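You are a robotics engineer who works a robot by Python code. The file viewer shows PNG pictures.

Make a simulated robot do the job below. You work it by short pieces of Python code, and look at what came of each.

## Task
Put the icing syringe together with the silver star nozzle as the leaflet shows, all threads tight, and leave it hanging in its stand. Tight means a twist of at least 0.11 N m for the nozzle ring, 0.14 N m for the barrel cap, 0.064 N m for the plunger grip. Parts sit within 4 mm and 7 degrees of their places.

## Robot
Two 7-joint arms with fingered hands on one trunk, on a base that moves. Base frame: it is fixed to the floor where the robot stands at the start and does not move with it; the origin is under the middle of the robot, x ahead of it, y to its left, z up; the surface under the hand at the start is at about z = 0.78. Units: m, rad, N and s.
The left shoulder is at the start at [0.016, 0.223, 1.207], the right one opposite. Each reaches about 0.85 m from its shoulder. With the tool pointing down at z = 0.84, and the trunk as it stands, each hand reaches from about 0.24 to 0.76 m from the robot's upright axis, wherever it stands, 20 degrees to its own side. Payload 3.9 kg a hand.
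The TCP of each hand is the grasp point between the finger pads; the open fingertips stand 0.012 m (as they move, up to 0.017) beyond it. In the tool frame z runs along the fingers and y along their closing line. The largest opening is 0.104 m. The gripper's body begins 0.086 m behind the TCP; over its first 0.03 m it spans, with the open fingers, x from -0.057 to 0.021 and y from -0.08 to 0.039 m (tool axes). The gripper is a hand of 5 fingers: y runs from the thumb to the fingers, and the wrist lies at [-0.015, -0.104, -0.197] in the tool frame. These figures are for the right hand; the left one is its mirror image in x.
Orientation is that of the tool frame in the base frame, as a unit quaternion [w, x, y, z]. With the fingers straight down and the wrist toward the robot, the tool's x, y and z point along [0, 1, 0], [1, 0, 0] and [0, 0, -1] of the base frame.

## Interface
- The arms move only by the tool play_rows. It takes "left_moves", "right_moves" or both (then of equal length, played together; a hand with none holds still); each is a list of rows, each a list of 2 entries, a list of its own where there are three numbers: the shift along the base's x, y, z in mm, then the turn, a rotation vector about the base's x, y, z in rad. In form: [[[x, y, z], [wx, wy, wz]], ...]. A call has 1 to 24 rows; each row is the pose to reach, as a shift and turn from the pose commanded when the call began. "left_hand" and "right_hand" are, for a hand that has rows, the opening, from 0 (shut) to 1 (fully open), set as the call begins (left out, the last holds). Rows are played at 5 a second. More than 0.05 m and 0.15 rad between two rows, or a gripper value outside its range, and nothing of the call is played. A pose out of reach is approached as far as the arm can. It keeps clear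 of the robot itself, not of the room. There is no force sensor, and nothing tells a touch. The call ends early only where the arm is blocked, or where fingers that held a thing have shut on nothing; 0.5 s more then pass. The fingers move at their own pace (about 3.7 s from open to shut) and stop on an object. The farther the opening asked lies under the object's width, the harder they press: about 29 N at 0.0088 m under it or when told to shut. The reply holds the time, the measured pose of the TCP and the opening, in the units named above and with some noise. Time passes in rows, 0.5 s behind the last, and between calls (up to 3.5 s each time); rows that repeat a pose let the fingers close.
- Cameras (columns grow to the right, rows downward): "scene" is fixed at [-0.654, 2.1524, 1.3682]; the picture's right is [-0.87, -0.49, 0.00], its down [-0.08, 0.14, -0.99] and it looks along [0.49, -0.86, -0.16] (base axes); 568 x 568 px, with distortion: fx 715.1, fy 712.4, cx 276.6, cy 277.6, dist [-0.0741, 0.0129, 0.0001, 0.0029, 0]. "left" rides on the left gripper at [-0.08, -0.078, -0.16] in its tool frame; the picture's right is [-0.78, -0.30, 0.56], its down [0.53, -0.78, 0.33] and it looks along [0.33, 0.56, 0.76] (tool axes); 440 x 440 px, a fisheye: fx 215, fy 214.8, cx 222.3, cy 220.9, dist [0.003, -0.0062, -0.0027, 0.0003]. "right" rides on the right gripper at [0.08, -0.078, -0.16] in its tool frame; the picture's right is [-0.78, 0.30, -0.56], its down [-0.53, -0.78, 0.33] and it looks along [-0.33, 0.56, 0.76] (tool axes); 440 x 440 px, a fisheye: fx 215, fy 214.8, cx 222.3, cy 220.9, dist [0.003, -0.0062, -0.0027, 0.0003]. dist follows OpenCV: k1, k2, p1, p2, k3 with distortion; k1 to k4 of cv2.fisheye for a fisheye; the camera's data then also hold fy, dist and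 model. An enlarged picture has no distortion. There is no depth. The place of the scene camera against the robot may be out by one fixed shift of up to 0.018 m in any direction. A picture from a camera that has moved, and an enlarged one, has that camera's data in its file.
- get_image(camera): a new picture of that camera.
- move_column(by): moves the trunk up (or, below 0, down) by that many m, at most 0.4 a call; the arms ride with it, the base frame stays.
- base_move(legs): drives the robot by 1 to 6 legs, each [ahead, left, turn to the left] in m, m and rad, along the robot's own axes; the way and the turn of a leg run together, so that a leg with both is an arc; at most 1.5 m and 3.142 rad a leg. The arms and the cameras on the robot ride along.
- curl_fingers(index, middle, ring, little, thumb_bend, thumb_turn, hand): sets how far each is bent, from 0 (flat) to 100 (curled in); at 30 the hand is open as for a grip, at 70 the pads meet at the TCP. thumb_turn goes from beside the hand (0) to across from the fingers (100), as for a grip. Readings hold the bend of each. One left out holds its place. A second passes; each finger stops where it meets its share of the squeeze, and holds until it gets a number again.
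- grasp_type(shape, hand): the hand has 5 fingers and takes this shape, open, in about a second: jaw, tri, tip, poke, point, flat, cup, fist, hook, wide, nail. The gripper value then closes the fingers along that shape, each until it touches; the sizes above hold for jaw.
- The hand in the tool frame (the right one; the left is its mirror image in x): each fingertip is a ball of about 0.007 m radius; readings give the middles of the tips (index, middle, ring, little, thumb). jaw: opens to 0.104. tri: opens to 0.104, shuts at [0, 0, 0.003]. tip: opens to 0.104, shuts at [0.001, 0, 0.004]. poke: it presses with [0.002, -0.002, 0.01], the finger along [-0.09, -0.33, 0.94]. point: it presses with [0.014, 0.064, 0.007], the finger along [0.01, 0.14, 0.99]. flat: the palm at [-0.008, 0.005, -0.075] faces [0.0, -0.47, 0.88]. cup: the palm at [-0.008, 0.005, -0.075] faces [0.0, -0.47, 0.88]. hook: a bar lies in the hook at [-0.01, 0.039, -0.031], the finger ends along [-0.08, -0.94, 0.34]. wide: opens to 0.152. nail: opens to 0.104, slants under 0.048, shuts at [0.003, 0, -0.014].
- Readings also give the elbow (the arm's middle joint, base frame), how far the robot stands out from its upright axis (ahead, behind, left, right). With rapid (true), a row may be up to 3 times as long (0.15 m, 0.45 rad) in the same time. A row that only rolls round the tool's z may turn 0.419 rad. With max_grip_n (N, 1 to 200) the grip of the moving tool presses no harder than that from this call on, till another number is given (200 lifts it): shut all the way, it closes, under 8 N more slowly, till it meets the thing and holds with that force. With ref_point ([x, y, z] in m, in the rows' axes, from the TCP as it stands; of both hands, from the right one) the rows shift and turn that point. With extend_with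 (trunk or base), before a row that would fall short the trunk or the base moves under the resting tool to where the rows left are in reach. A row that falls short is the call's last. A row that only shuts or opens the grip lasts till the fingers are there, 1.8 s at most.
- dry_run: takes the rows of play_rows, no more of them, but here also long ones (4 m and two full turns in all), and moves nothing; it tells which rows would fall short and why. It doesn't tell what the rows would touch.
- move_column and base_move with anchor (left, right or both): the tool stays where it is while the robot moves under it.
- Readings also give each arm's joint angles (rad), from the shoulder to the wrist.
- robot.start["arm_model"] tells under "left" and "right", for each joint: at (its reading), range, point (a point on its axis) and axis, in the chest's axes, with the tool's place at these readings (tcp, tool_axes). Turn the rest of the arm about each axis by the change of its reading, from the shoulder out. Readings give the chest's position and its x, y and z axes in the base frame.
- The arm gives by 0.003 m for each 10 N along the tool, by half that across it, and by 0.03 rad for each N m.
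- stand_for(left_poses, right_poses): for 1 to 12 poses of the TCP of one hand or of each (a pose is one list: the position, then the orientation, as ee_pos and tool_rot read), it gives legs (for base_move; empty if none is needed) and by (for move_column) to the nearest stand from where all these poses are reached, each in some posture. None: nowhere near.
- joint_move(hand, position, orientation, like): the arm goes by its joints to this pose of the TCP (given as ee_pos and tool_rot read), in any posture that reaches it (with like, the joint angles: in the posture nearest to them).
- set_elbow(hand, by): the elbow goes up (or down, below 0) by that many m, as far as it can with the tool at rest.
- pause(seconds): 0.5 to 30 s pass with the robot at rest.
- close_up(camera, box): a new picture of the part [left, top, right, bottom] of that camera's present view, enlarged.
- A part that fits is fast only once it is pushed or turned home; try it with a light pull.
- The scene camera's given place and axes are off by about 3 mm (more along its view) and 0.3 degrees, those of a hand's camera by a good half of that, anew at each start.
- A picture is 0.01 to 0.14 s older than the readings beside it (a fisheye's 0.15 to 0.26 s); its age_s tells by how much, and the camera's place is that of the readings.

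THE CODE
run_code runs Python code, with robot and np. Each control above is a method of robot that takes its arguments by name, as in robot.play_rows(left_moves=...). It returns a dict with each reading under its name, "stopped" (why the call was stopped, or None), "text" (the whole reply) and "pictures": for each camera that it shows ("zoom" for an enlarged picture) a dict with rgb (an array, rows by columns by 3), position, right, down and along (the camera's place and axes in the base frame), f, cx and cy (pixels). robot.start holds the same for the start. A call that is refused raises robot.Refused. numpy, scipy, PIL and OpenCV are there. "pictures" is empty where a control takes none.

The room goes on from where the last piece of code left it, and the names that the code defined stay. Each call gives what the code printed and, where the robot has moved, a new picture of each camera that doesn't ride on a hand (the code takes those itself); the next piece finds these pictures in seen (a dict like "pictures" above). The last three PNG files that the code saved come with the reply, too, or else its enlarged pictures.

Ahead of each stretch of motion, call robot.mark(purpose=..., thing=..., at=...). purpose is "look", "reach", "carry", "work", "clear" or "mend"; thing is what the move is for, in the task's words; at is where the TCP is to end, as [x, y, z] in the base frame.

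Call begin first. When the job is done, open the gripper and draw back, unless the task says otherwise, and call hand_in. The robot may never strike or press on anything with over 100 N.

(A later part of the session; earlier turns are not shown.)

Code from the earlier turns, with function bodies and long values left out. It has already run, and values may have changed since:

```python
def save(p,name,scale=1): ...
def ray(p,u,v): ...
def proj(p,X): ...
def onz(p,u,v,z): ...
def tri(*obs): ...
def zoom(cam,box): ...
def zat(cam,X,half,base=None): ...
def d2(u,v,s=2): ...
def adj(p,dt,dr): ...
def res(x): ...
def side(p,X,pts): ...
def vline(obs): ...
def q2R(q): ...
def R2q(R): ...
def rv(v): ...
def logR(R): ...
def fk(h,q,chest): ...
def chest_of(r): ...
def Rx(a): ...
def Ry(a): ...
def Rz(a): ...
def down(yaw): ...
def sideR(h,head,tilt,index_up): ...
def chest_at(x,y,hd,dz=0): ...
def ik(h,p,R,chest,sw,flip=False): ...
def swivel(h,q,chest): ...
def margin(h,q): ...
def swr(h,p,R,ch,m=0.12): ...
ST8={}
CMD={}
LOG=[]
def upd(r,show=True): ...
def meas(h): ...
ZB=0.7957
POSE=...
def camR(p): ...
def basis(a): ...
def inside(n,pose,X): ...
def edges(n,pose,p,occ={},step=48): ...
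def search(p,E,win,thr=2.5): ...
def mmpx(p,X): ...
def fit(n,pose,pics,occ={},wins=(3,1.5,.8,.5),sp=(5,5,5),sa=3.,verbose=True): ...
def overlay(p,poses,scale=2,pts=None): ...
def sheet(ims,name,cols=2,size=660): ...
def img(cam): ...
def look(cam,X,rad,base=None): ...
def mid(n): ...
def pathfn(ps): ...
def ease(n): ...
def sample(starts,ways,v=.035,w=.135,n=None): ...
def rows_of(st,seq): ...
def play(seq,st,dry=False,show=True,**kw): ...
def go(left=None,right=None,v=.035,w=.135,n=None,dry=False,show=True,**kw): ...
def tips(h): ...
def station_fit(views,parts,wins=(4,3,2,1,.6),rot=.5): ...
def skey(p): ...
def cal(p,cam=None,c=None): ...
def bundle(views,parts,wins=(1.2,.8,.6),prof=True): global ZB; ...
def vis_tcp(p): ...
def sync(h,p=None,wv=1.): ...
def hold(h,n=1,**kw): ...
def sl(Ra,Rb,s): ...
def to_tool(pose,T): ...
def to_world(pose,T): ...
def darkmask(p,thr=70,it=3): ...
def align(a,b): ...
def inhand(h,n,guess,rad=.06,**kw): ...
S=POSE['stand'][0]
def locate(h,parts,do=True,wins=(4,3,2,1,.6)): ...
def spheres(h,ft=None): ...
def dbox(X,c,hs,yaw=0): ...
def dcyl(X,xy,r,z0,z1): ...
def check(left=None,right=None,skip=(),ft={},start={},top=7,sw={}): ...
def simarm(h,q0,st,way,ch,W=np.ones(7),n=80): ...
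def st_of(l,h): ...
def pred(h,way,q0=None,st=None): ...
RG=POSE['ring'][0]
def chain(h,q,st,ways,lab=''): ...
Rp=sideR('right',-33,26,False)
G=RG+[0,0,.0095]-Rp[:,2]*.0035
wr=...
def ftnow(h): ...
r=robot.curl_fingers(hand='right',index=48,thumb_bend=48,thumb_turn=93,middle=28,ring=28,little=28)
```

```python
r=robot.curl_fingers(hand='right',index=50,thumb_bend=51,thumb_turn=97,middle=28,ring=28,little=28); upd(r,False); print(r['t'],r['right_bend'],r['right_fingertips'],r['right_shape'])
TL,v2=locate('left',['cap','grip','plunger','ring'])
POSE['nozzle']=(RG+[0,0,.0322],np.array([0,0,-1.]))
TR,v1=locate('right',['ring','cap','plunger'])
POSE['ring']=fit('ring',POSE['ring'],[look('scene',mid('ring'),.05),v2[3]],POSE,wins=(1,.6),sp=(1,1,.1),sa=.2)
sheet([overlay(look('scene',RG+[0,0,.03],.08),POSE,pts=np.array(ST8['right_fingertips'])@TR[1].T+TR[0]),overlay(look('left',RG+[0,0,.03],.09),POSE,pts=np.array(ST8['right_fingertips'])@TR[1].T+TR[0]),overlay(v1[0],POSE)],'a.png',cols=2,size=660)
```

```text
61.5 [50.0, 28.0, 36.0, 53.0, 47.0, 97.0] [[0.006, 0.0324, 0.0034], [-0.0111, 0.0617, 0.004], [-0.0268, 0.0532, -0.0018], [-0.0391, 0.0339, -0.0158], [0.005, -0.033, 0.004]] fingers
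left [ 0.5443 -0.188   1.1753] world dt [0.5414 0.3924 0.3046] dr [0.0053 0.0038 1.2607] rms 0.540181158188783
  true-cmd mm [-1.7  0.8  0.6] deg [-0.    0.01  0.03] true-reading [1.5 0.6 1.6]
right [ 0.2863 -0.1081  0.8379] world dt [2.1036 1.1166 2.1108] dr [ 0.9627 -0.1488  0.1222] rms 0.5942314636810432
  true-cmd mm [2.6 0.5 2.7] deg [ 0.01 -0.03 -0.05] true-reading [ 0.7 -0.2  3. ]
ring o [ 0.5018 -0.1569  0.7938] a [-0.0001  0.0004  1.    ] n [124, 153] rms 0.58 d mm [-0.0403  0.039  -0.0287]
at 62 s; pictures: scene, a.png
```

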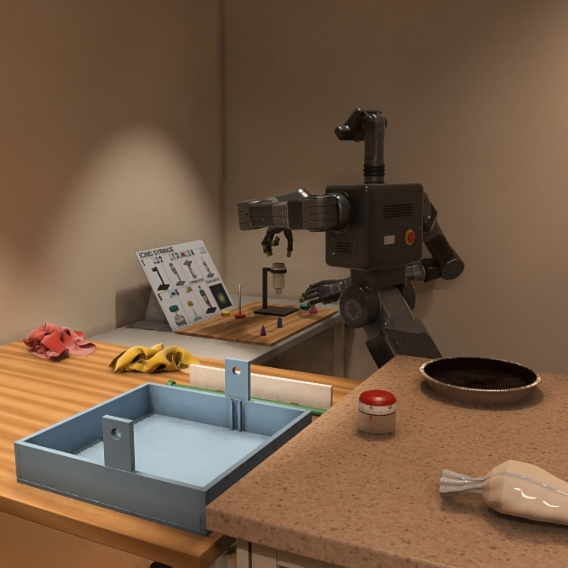

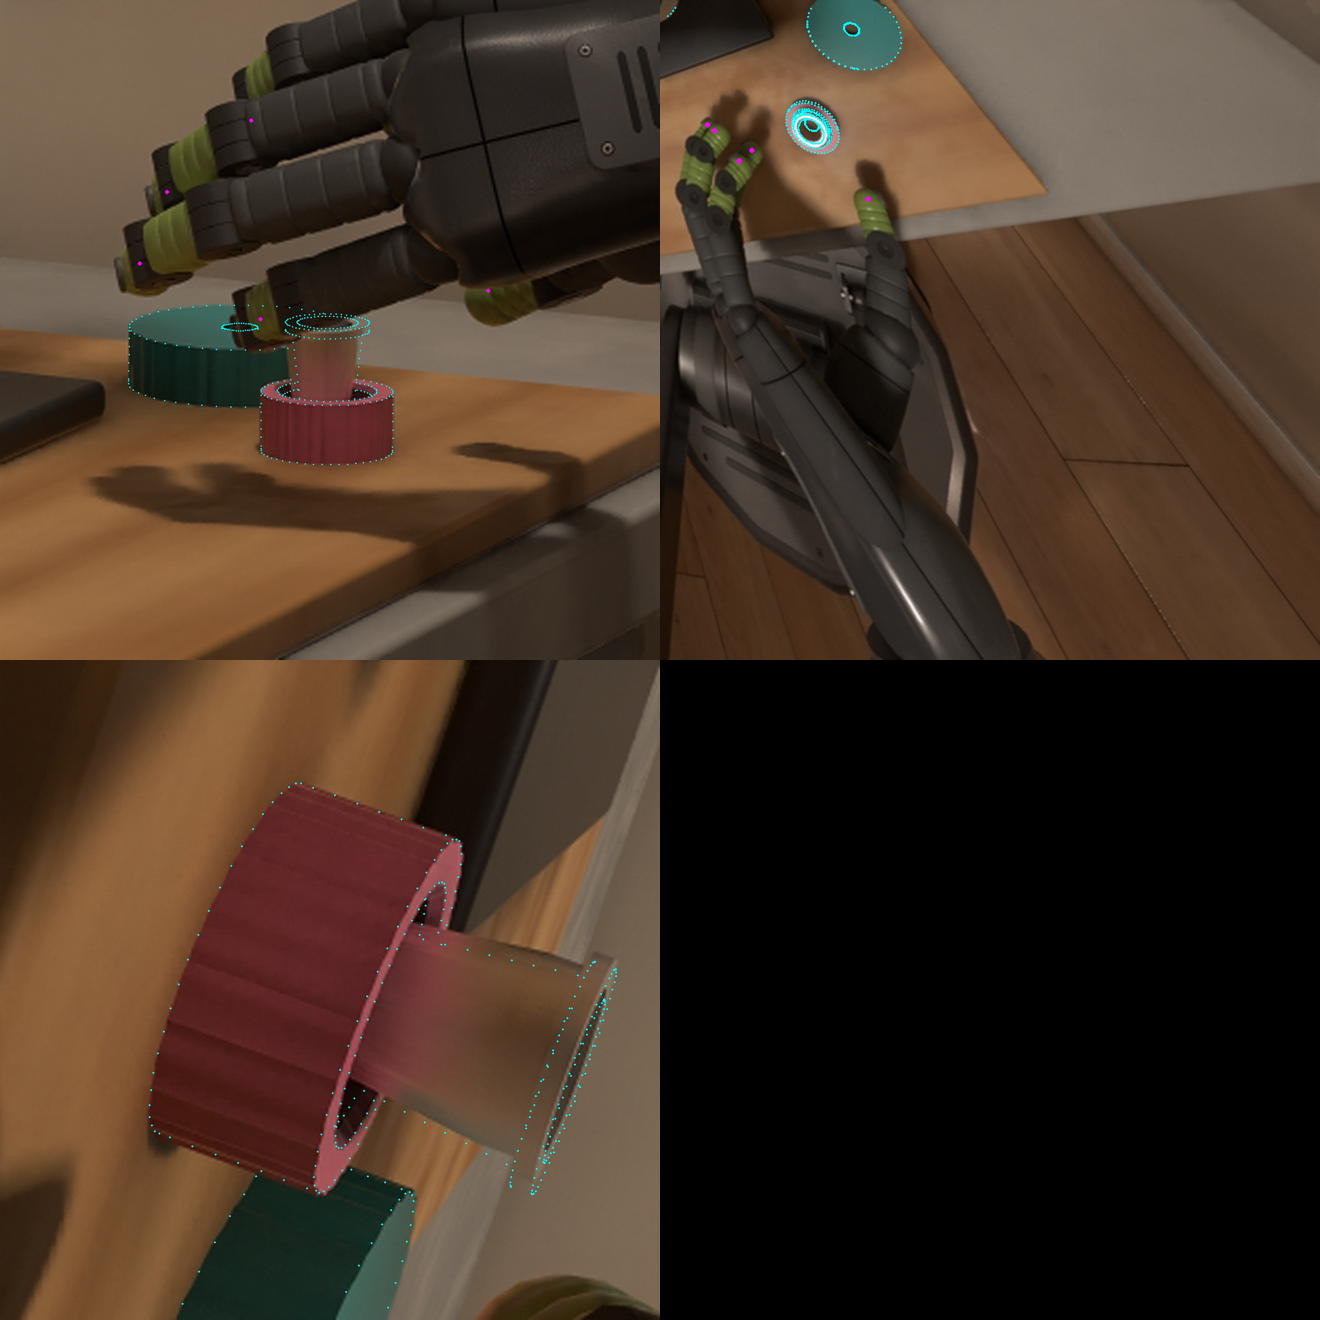

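```python
PIN=np.array([.0058,0,.0038])
G=RG+[0,0,.010]-Rp@PIN
FTR=[[.006,.0324,.0034],[-.0111,.0617,.004],[-.028,.062,0],[-.043,.059,-.019],[.005,-.033,.004]]
wr=[(G-Rp[:,2]*.008+[0,0,.006],Rp),(G,Rp)]
check(right=wr,ft={'right':FTR})
robot.mark(purpose='reach',thing='nozzle ring',at=G.tolist())
r=go(right=wr,v=.012); print(r['right_bend'],r['right_fingertips'])
TL,v2=locate('left',['cap','grip','plunger'],do=False)
TR,v1=locate('right',['ring','cap'],do=False)
ft=np.array(ST8['right_fingertips'])@TR[1].T+TR[0]; print(ft,(ft[0]+ft[4])/2-RG)
sheet([overlay(look('scene',RG+[0,0,.02],.06),{},pts=ft),overlay(look('left',RG+[0,0,.01],.045),{},pts=ft),overlay(look('right',RG+[0,0,.01],.05),{'ring':POSE['ring']},pts=ft)],'a.png',cols=2,size=660)
```

```text
R board 2 (tip0 @1.00); R ring 8 (tip0 @1.00); R nozzle 13 (tip0 @1.00); R table 13 (tip0 @1.00); R sbase 20 (tip1 @1.00); R wall 31 (elbow @0.14); R cap 42 (tip4 @1.00)
L [0.6154, -0.1015, 1.0139] w 0.0589 q [1.51, -0.051, -1.452, 1.417, 0.829, -1.815, 1.717] el [0.5416, 0.2071, 1.1838] sw 82
R [0.4996, -0.1572, 0.8078] w 0.0512 q [0.047, 0.86, -0.888, 2.08, -0.658, -0.567, 0.056] el [0.0647, -0.3276, 0.9833] sw 66
  right err mm [-1.5 -0.8 -2.9] deg [ 0.11 -0.03 -0.08] rows 5
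[50.0, 28.0, 28.0, 34.0, 46.0, 97.0] [[0.006, 0.0324, 0.0034], [-0.0111, 0.0617, 0.004], [-0.0275, 0.0631, 0.0], [-0.0426, 0.0548, -0.0173], [0.0045, -0.033, 0.0033]]
left [ 0.5444 -0.188   1.1753] world dt [0.5412 0.4087 0.3058] dr [-0.0168  0.0757  0.9266] rms 0.4626845652166471
  true-cmd mm [ 0.1  0.  -0. ] deg [0.   0.01 0.01] true-reading [1.5 0.6 1.6]
right [ 0.3091 -0.1246  0.8059] world dt [0.8052 1.9306 3.2173] dr [ 0.0145  0.0023 -0.0116] rms 0.5807886298377734
  true-cmd mm [ 1.1 -0.3  0.3] deg [ 0.04 -0.07 -0.06] true-reading [2.6 0.5 3.3]
[[ 0.5202 -0.1298  0.8042]
 [ 0.5429 -0.1096  0.8194]
 [ 0.5466 -0.1104  0.8359]
 [ 0.5346 -0.1125  0.857 ]
 [ 0.485  -0.1849  0.8055]] [ 0.0008 -0.0004  0.011 ]
at 63 s; pictures: scene, a.png
```

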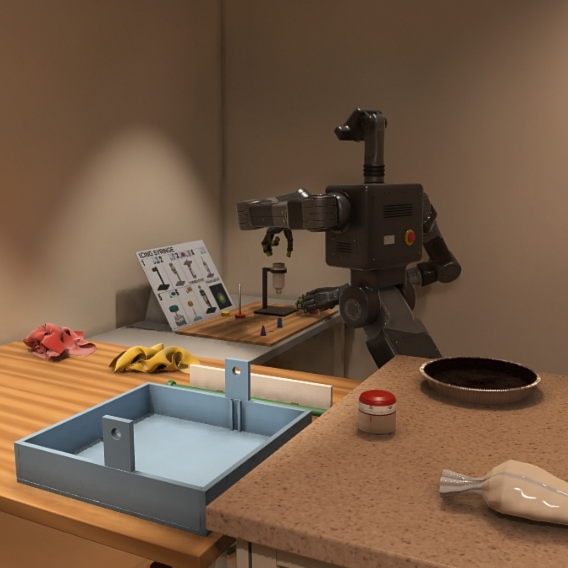

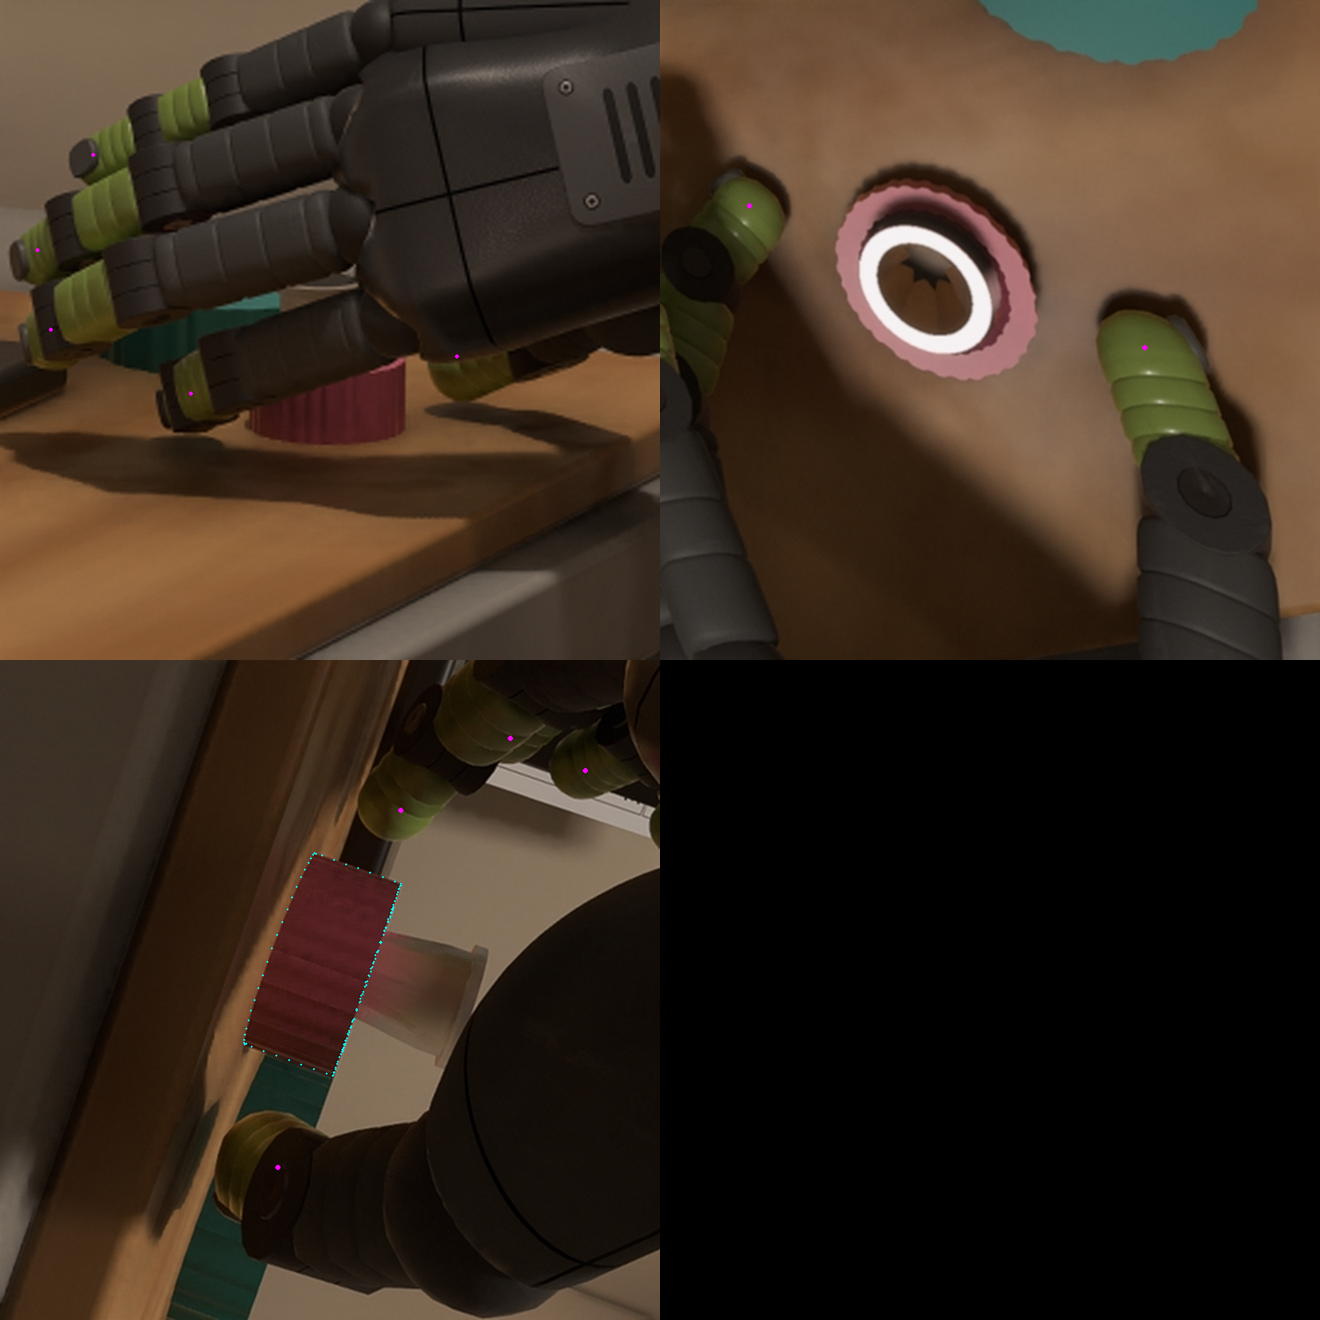

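```python
CMD['right']=(TR[0],Rp)
G2=TR[0]+[-.0007,.0004,-.0018]
r=go(right=[(G2,Rp)],n=1,max_grip_n=18)
r=robot.curl_fingers(hand='right',index=72,thumb_bend=72); upd(r,False); print(r['t'],r['right_bend'],r['right_fingertips'],r['right_grip_width'])
TR,v1=locate('right',['cap','plunger'],do=False)
sheet([look('left',RG+[0,0,.01],.045),overlay(look('right',RG+[0,0,.01],.05),{'ring':POSE['ring']})],'a.png',cols=2,size=660)
```

```text
L [0.6154, -0.1015, 1.0139] w 0.0589 q [1.51, -0.051, -1.452, 1.417, 0.829, -1.815, 1.717] el [0.5416, 0.2071, 1.1838] sw 82
R [0.4984, -0.1571, 0.8062] w 0.0512 q [0.04, 0.857, -0.887, 2.077, -0.667, -0.564, 0.059] el [0.064, -0.3262, 0.9808] sw 66
  right err mm [-3.1 -0.8 -3.1] deg [ 0.11 -0.03 -0.08] rows 1
65.1 [49.0, 28.0, 28.0, 31.0, 76.0, 100.0] [[0.0096, 0.0321, 0.0063], [-0.0111, 0.0617, 0.004], [-0.0275, 0.0631, 0.0], [-0.0427, 0.0556, -0.0174], [0.0018, -0.0087, 0.0038]] 0.0263
right [ 0.3082 -0.1245  0.8072] world dt [0.2906 2.3134 1.9628] dr [ 0.865  -0.402   0.0952] rms 0.5237373021897249
  true-cmd mm [-0.8 -0.3  4. ] deg [ 0.18 -0.73 -0.17] true-reading [1.9 0.6 3.4]
at 65 s; pictures: scene, a.png
```

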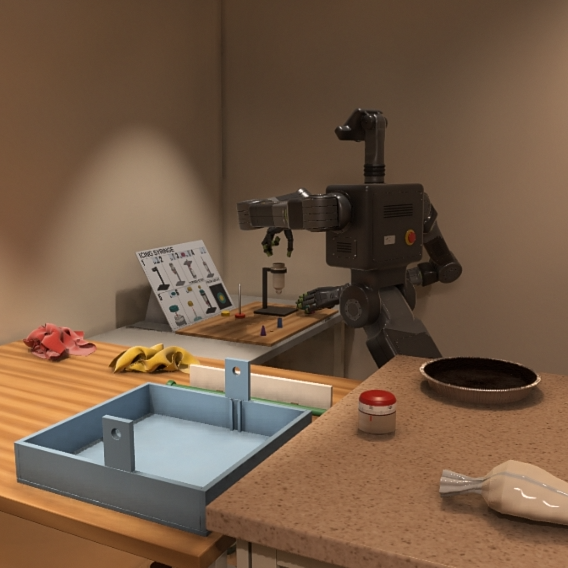

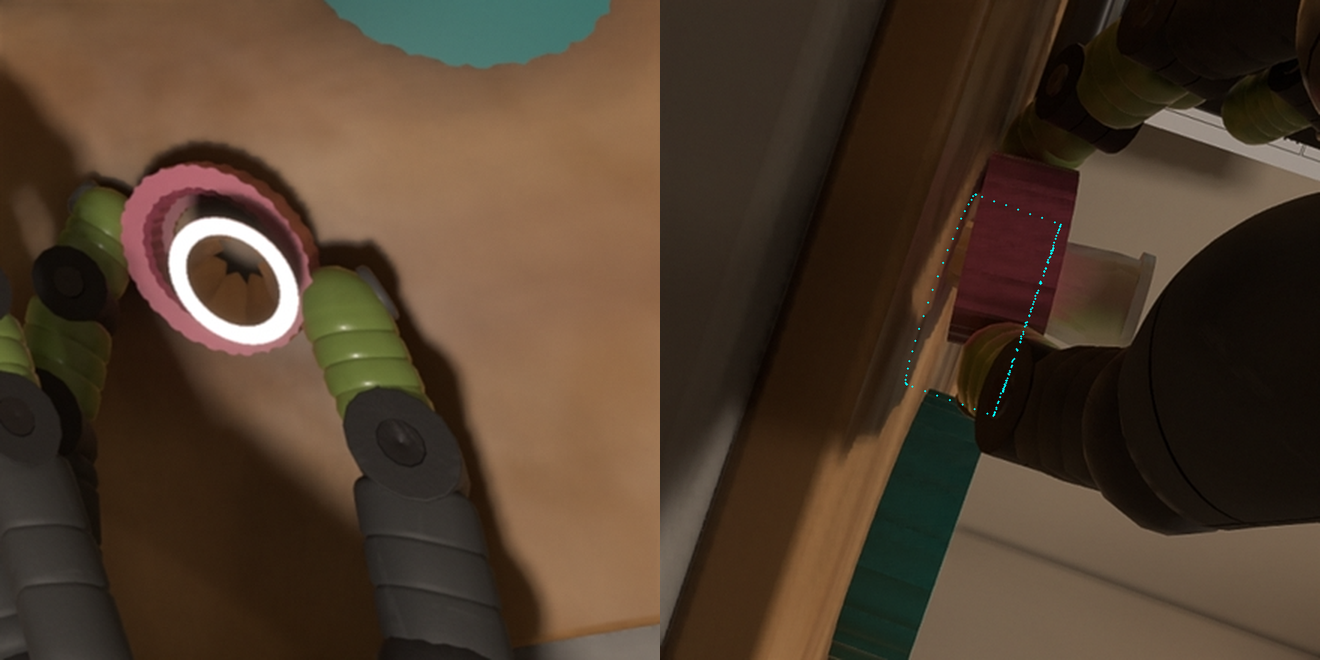

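```python
robot.mark(purpose='mend',thing='nozzle ring',at=(G2+Rp[:,1]*.011+[0,0,.002]).tolist())
r=robot.curl_fingers(hand='right',index=48,thumb_bend=52,thumb_turn=96.5); upd(r,False); print(r['t'],r['right_bend'],r['right_fingertips'],r['right_grip_width'])
TL,v2=locate('left',['cap','grip','plunger'],do=False)
TR,v1=locate('right',['cap','plunger'],do=False)
a=look('left',RG+[.005,.008,.01],.045); b=look('right',RG+[0.005,0.008,.01],.05)
rg=fit('ring',(RG+Rp[:,1]*.010,np.array([0,0,1.])),[a,b],wins=(4,3,2,1,.6),sp=(5,5,.2),sa=.3)
ft=np.array(ST8['right_fingertips'])@TR[1].T+TR[0]
sheet([overlay(a,{'ring':rg},pts=ft),overlay(b,{'ring':rg},pts=ft)],'a.png',cols=2,size=760)
```

```text
66.5 [49.0, 28.0, 28.0, 31.0, 40.0, 97.0] [[0.0093, 0.0306, 0.0067], [-0.0111, 0.0617, 0.004], [-0.0275, 0.0631, 0.0], [-0.0432, 0.0556, -0.0187], [0.0025, -0.047, 0.0036]] 0.062
left [ 0.5432 -0.1879  1.1758] world dt [0.892  0.2875 0.0688] dr [0.0329 0.0678 0.1922] rms 0.49786650131273485
  true-cmd mm [-0.6 -0.1  0.3] deg [-0.03 -0.05  0.03] true-reading [0.9 0.1 1.3]
right [ 0.3094 -0.123   0.807 ] world dt [-0.4565  0.8657  1.6339] dr [ 0.5933 -0.4009  0.0687] rms 0.5163908635269547
  true-cmd mm [-0.3 -0.   2.7] deg [ 0.42 -0.55 -0.09] true-reading [ 1.8 -1.1  2. ]
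ring o [ 0.5049 -0.1486  0.7939] a [ 0.0005 -0.0001  1.    ] n [139, 102] rms 0.61 d mm [-2.3006 -0.0706 -0.0086]
at 66 s; pictures: scene, a.png
```

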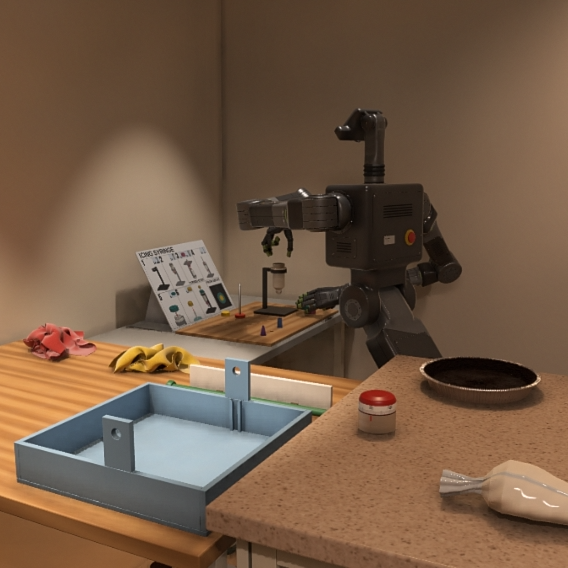

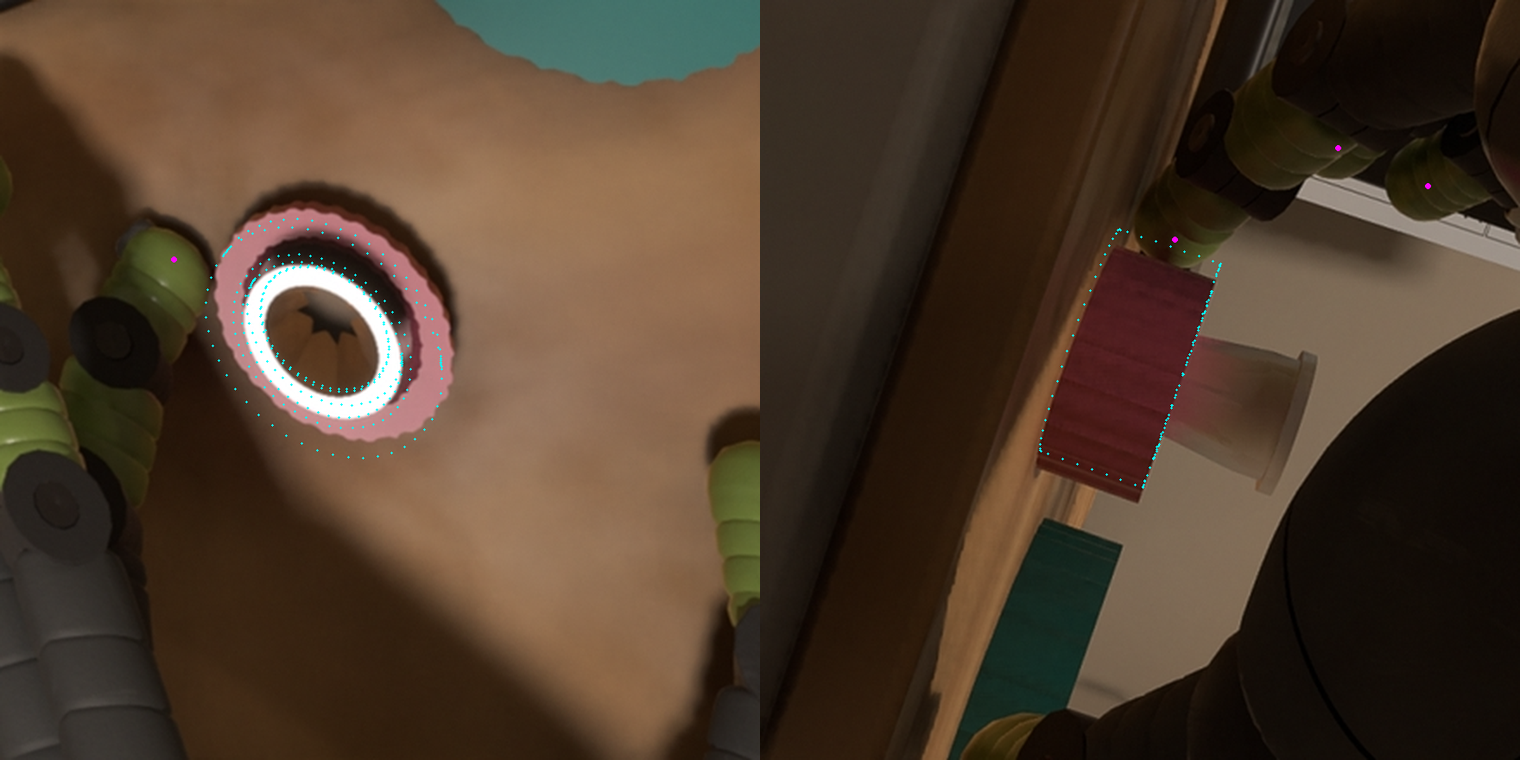

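```python
rg=fit('ring',(np.array([.5062,-.1512,ZB]),np.array([0,0,1.])),[a,b],wins=(2,1,.6),sp=(5,5,.2),sa=.3); POSE['ring']=rg; RG=rg[0]
G3=RG+[0,0,.0125]-Rp@PIN
print(G3-G2)
r=go(right=[(np.array([G2[0],G2[1],G3[2]]),Rp),(G3,Rp)],n=3,max_grip_n=10); print(r['t'],r['right_bend'],r['right_fingertips'])
def ringview(do=False):
    TL,v2=locate('left',['cap','grip','plunger'],do=False)
    TR,v1=locate('right',['cap','plunger'],do=do)
    a=look('left',RG+[0,0,.01],.045); b=look('right',RG+[0,0,.01],.05)
    ft=np.array(ST8['right_fingertips'])@TR[1].T+TR[0]; print('tips rel ring',(ft[[0,4]]-RG)*1e3)
    sheet([overlay(a,{'ring':rg},pts=ft),overlay(b,{'ring':rg},pts=ft)],'a.png',cols=2,size=760); return TR,a,b
TR,a,b=ringview()
```

```text
ring o [ 0.507  -0.1512  0.7939] a [ 0.0006 -0.0007  1.    ] n [161, 115] rms 0.43 d mm [ 0.8048 -0.0269 -0.0101]
[0.0048 0.0055 0.004 ]
L [0.6166, -0.1008, 1.013] w 0.0589 q [1.51, -0.051, -1.452, 1.417, 0.829, -1.815, 1.717] el [0.5451, 0.2033, 1.1817] sw 82
R [0.5044, -0.1526, 0.8112] w 0.0593 q [0.065, 0.846, -0.902, 2.082, -0.639, -0.583, 0.033] el [0.0706, -0.3261, 0.9761] sw 65
  right err mm [-1.9 -1.8 -2. ] deg [-0.02 -0.16 -0.15] rows 3
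68.2 [51.0, 28.0, 28.0, 30.0, 40.0, 97.0] [[0.0099, 0.0291, 0.0058], [-0.0111, 0.0617, 0.004], [-0.0275, 0.0631, 0.0], [-0.043, 0.0573, -0.0194], [0.0027, -0.0459, 0.0037]]
left [ 0.5441 -0.1887  1.1737] world dt [1.0113 1.0768 1.9495] dr [ 0.0111 -0.031   1.1809] rms 0.49438766858131533
  true-cmd mm [0.2 0.  0. ] deg [0.01 0.05 0.02] true-reading [ 0.4 -0.1  2.6]
right [ 0.3128 -0.1184  0.8109] world dt [-0.574   1.5156  0.3816] dr [ 0.6525 -0.3262  0.071 ] rms 0.60824386177652
  true-cmd mm [-1.8 -0.2 -0.1] deg [ 0.06 -0.04 -0.06] true-reading [0.1 1.7 1.9]
tips rel ring [[ 14.0785  24.2348   7.8399]
 [-25.7767 -39.3231  15.1345]]
at 68 s; pictures: scene, a.png
```

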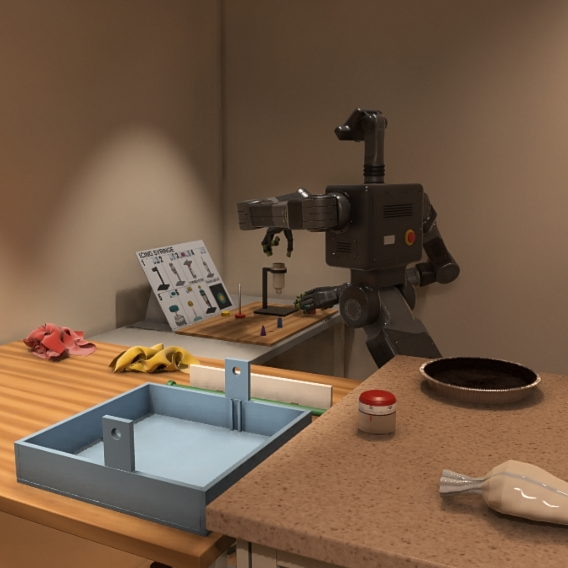

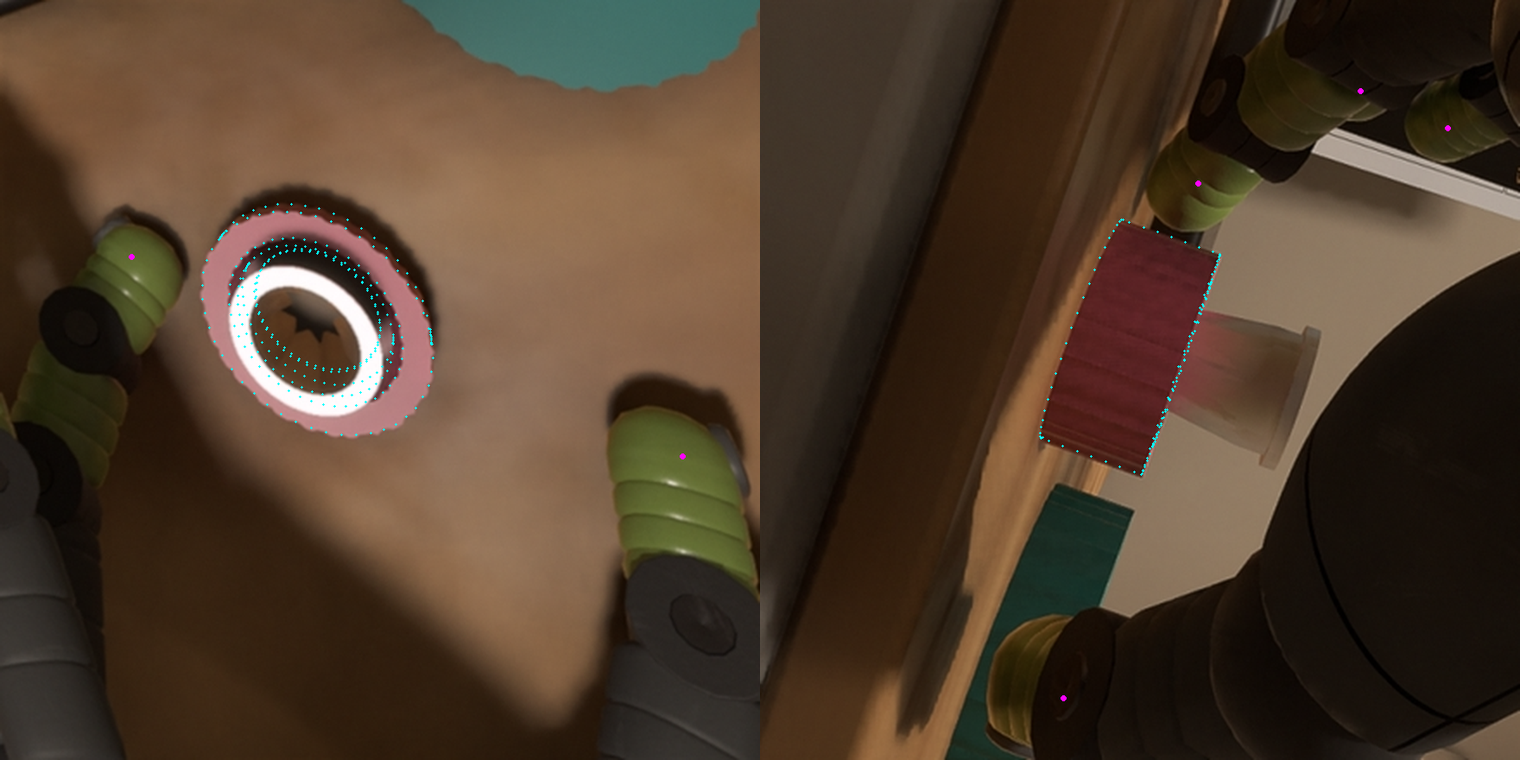

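```python
r=robot.curl_fingers(hand='right',index=53,thumb_bend=54,thumb_turn=96); upd(r,False); print(r['t'],r['right_bend'],r['right_fingertips'],r['right_grip_width'])
TR,a,b=ringview()
```

```text
69.1 [53.0, 28.0, 28.0, 30.0, 52.0, 97.0] [[0.0063, 0.0289, 0.0035], [-0.0111, 0.0617, 0.004], [-0.0275, 0.0631, 0.0], [-0.043, 0.0573, -0.0194], [0.0066, -0.0298, 0.0029]] 0.0448
left [ 0.5444 -0.1886  1.1736] world dt [0.8607 0.9615 2.0153] dr [ 0.0142 -0.021   1.1174] rms 0.4861865677968984
  true-cmd mm [ 0.3 -0.  -0. ] deg [0.01 0.06 0.02] true-reading [ 0.2 -0.2  2.6]
right [ 0.3129 -0.118   0.8105] world dt [0.2688 0.8372 0.9275] dr [ 0.7055 -0.442   0.004 ] rms 0.5985790149722856
  true-cmd mm [-0.9 -0.4 -0.3] deg [ 0.1   0.04 -0.06] true-reading [1.7 0.9 3.3]
tips rel ring [[ 14.4934  24.0728  11.9519]
 [-18.0864 -24.7604  11.8793]]
at 69 s; pictures: scene, a.png
```

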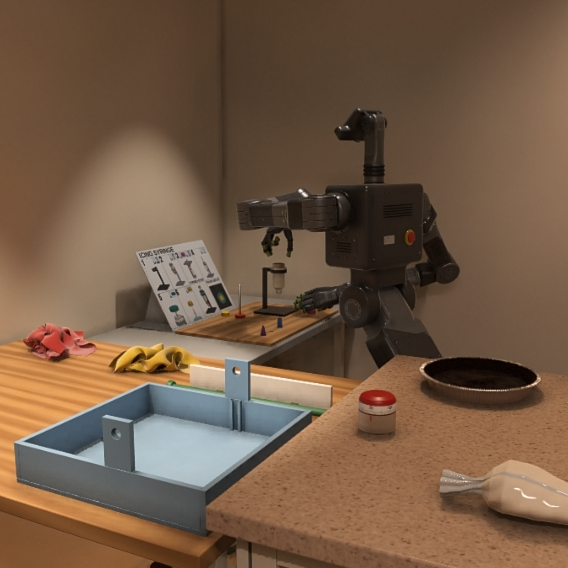

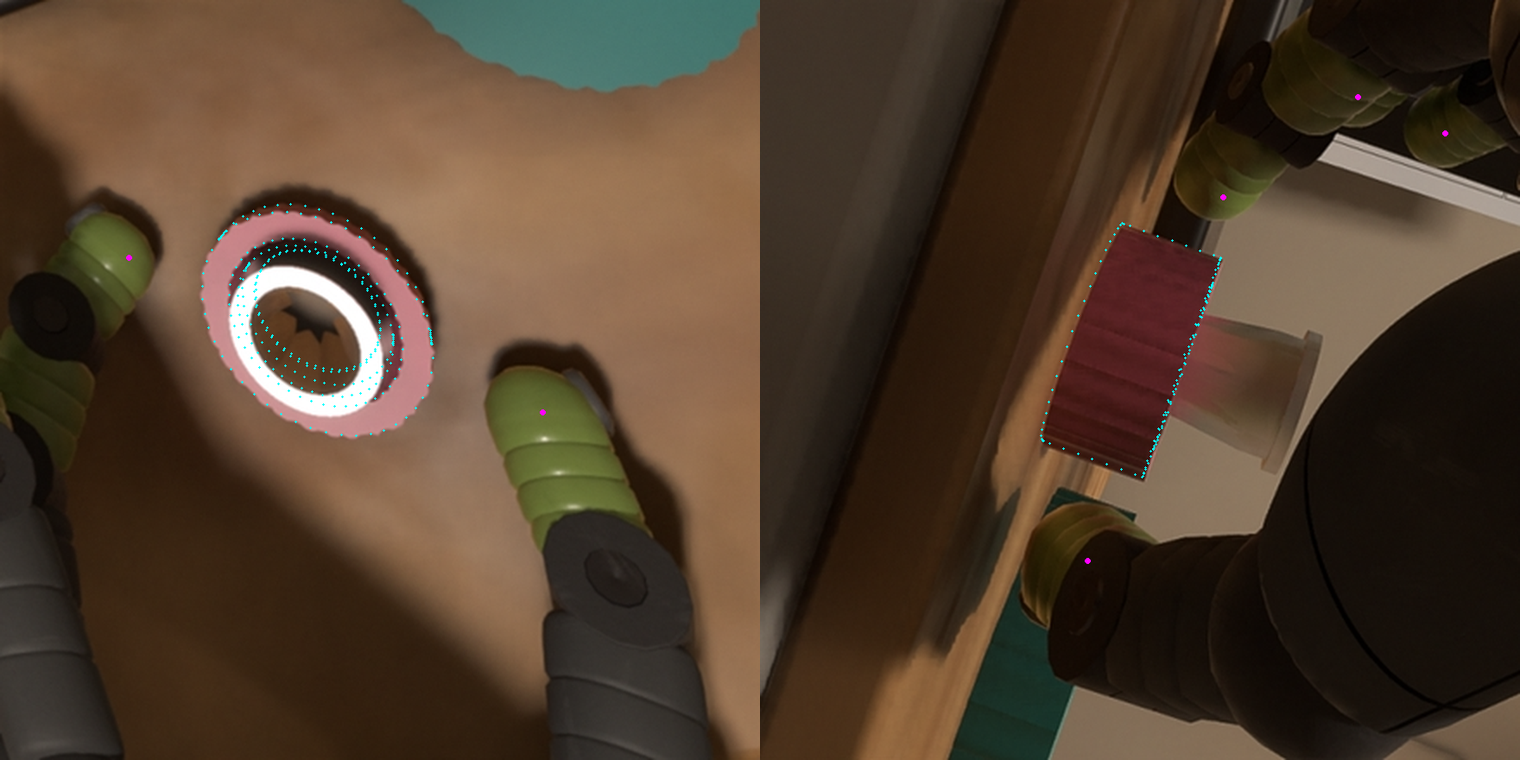

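```python
CMD['right']=(TR[0],Rp); G4=TR[0]+[.0014,.0002,-.0022]
robot.mark(purpose='reach',thing='nozzle ring',at=G4.tolist())
r=go(right=[(G4,Rp)],n=1,max_grip_n=11)
r=robot.curl_fingers(hand='right',index=60,thumb_bend=61,thumb_turn=96); upd(r,False); print(r['t'],r['right_bend'],r['right_fingertips'],r['right_grip_width'])
TR,a,b=ringview()
```

```text
L [0.6169, -0.1007, 1.0129] w 0.0589 q [1.51, -0.051, -1.452, 1.417, 0.829, -1.815, 1.717] el [0.5451, 0.2033, 1.1817] sw 82
R [0.505, -0.1519, 0.8081] w 0.0443 q [0.065, 0.841, -0.901, 2.073, -0.641, -0.578, 0.035] el [0.0716, -0.3244, 0.9774] sw 64
  right err mm [-1.8 -0.9 -2.7] deg [ 0.1  -0.09 -0.11] rows 1
70.9 [61.0, 28.0, 28.0, 30.0, 48.0, 97.0] [[0.0045, 0.0192, 0.0035], [-0.0111, 0.0617, 0.004], [-0.0275, 0.0631, 0.0], [-0.043, 0.0573, -0.0194], [0.0068, -0.0253, 0.0042]] 0.0288
left [ 0.5444 -0.1886  1.1736] world dt [0.8547 0.9309 2.0692] dr [0.0066 0.0033 1.119 ] rms 0.4461973549369681
  true-cmd mm [ 0.3 -0.   0. ] deg [0.01 0.07 0.01] true-reading [ 0.3 -0.2  2.7]
right [ 0.315  -0.1182  0.8061] world dt [0.0128 0.6345 2.7425] dr [ 0.8029 -0.3791  0.0421] rms 0.5087927646303183
  true-cmd mm [ 0.5 -0.5 -0. ] deg [ 0.04 -0.06 -0.02] true-reading [2.3 0.4 2.6]
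tips rel ring [[ 11.7253  15.2099  11.3403]
 [-12.8427 -21.8921   8.9137]]
at 71 s; pictures: scene, a.png
```

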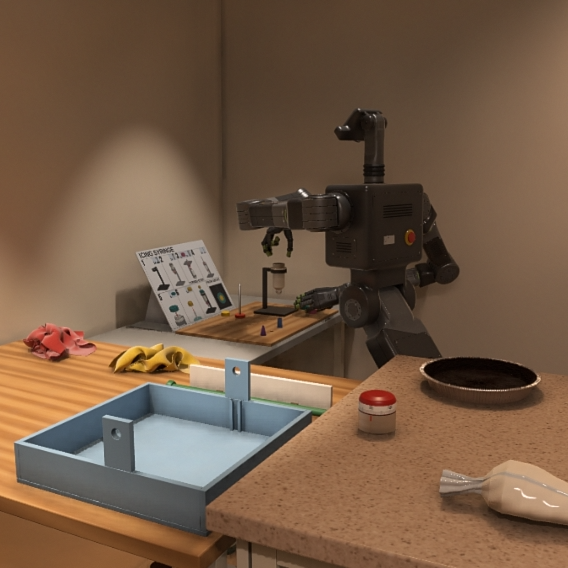

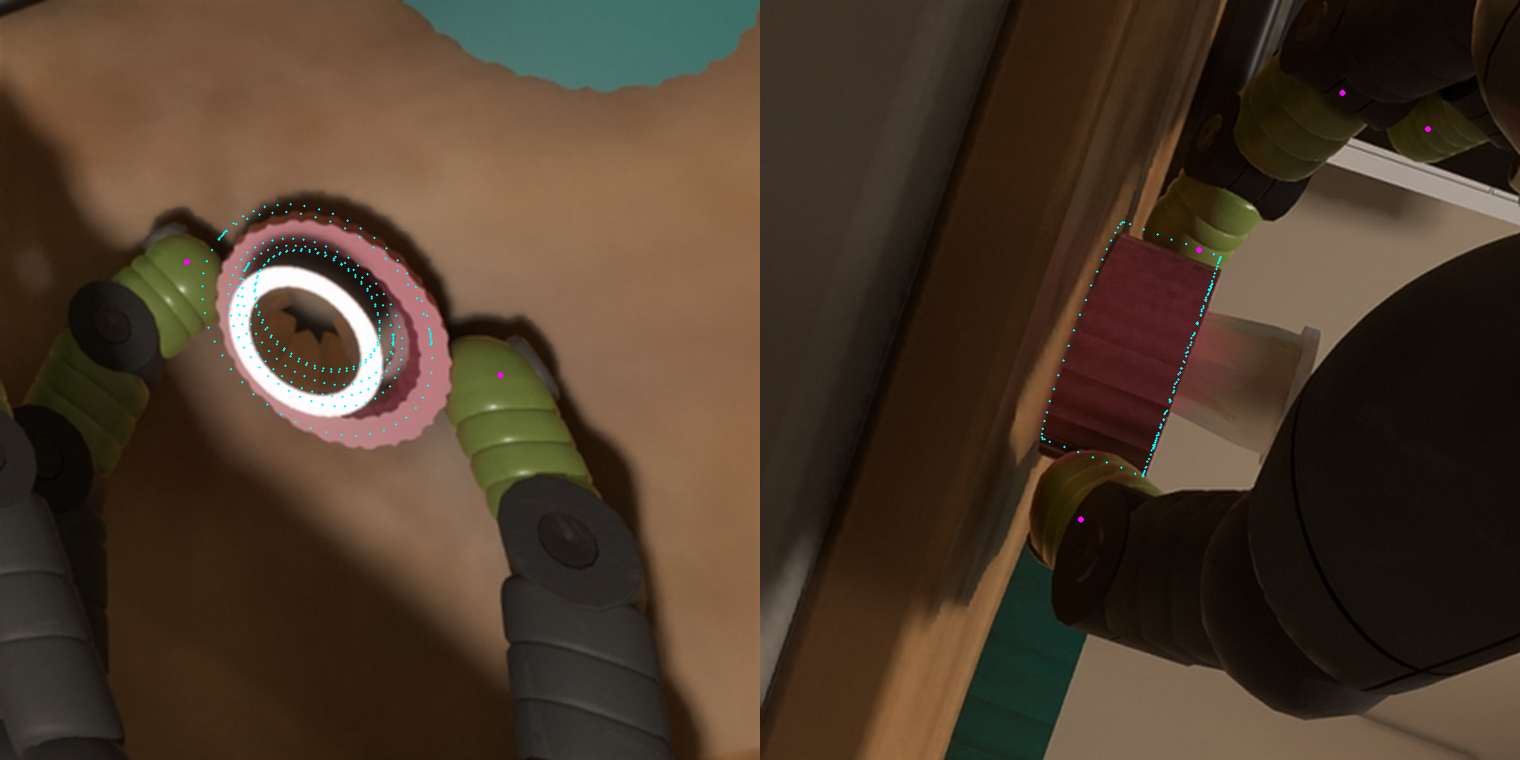

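```python
rg=fit('ring',(RG-Rp[:,1]*.0025,np.array([0,0,1.])),[a,b],wins=(2,1,.6),sp=(5,5,.5),sa=2)
nz=fit('nozzle',(np.array([.507,-.1505,ZB+.0322]),np.array([0,0,-1.])),[a,b],{'ring':rg},wins=(2,1,.6,.4),sp=(5,5,.3),sa=.5)
rR=to_tool(rg,TR); print(rR)
CMD['right']=(TR[0],Rp); dxy=nz[0]-rg[0]; dxy[2]=0; print(dxy)
p=TR[0]+dxy
seq=[(TR[0]+dxy*.4+[0,0,.002],Rp)]+[(p+[0,0,z],Rp) for z in(.005,.009,.013,.016,.019,.022,.025,.028,.031,.034)]
robot.mark(purpose='carry',thing='nozzle ring with the silver star nozzle',at=[float(S[0]),float(S[1]),.878])
r=play({'right':seq},{'right':CMD['right']}); print(r['right_fingertips'])
rR,o1=inhand('right','ring',rR,rad=.045,wins=(2,1,.6),f=0)
sheet([o1,look('left',rg[0]+[0,0,.04],.04),look('scene',rg[0]+[0,0,.03],.05),overlay(b,{'ring':rg,'nozzle':nz})],'a.png')
```

```text
ring o [ 0.5053 -0.1527  0.7942] a [-0.0051 -0.0122  0.9999] n [172, 126] rms 0.51 d mm [-0.3302  0.5843  0.3641]
nozzle o [ 0.5067 -0.1502  0.8258] a [ 0.0006 -0.0006 -1.    ] n [155, 66] rms 0.42 d mm [-0.325   0.2765 -0.2582]
(array([ 0.0153, -0.0021,  0.0064]), array([-0.9   , -0.0118, -0.4358]))
[0.0014 0.0025 0.    ]
L [0.6169, -0.1007, 1.0128] w 0.0589 q [1.51, -0.051, -1.452, 1.417, 0.829, -1.815, 1.717] el [0.5451, 0.2033, 1.1817] sw 82
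R [0.5068, -0.1486, 0.8415] w 0.0287 q [0.122, 0.885, -0.923, 2.175, -0.522, -0.66, -0.037] el [0.0791, -0.3355, 0.9872] sw 66
  right err mm [-1.8  0.4 -3.2] deg [ 0.02 -0.   -0.14] rows 11
[[0.0059, 0.0178, 0.0035], [-0.0111, 0.0617, 0.004], [-0.0275, 0.0631, 0.0], [-0.043, 0.0573, -0.0194], [0.0068, -0.0253, 0.0042]]
ring o [ 0.5054 -0.1516  0.8239] a [-0.002  -0.0423  0.9991] n [120] rms 0.35 d mm [ 0.0374 -0.6812 -0.6893]
  in right [15.7213 -2.6965  7.0415] [-0.9062 -0.0364 -0.4213]
at 73 s; pictures: scene, a.png
```

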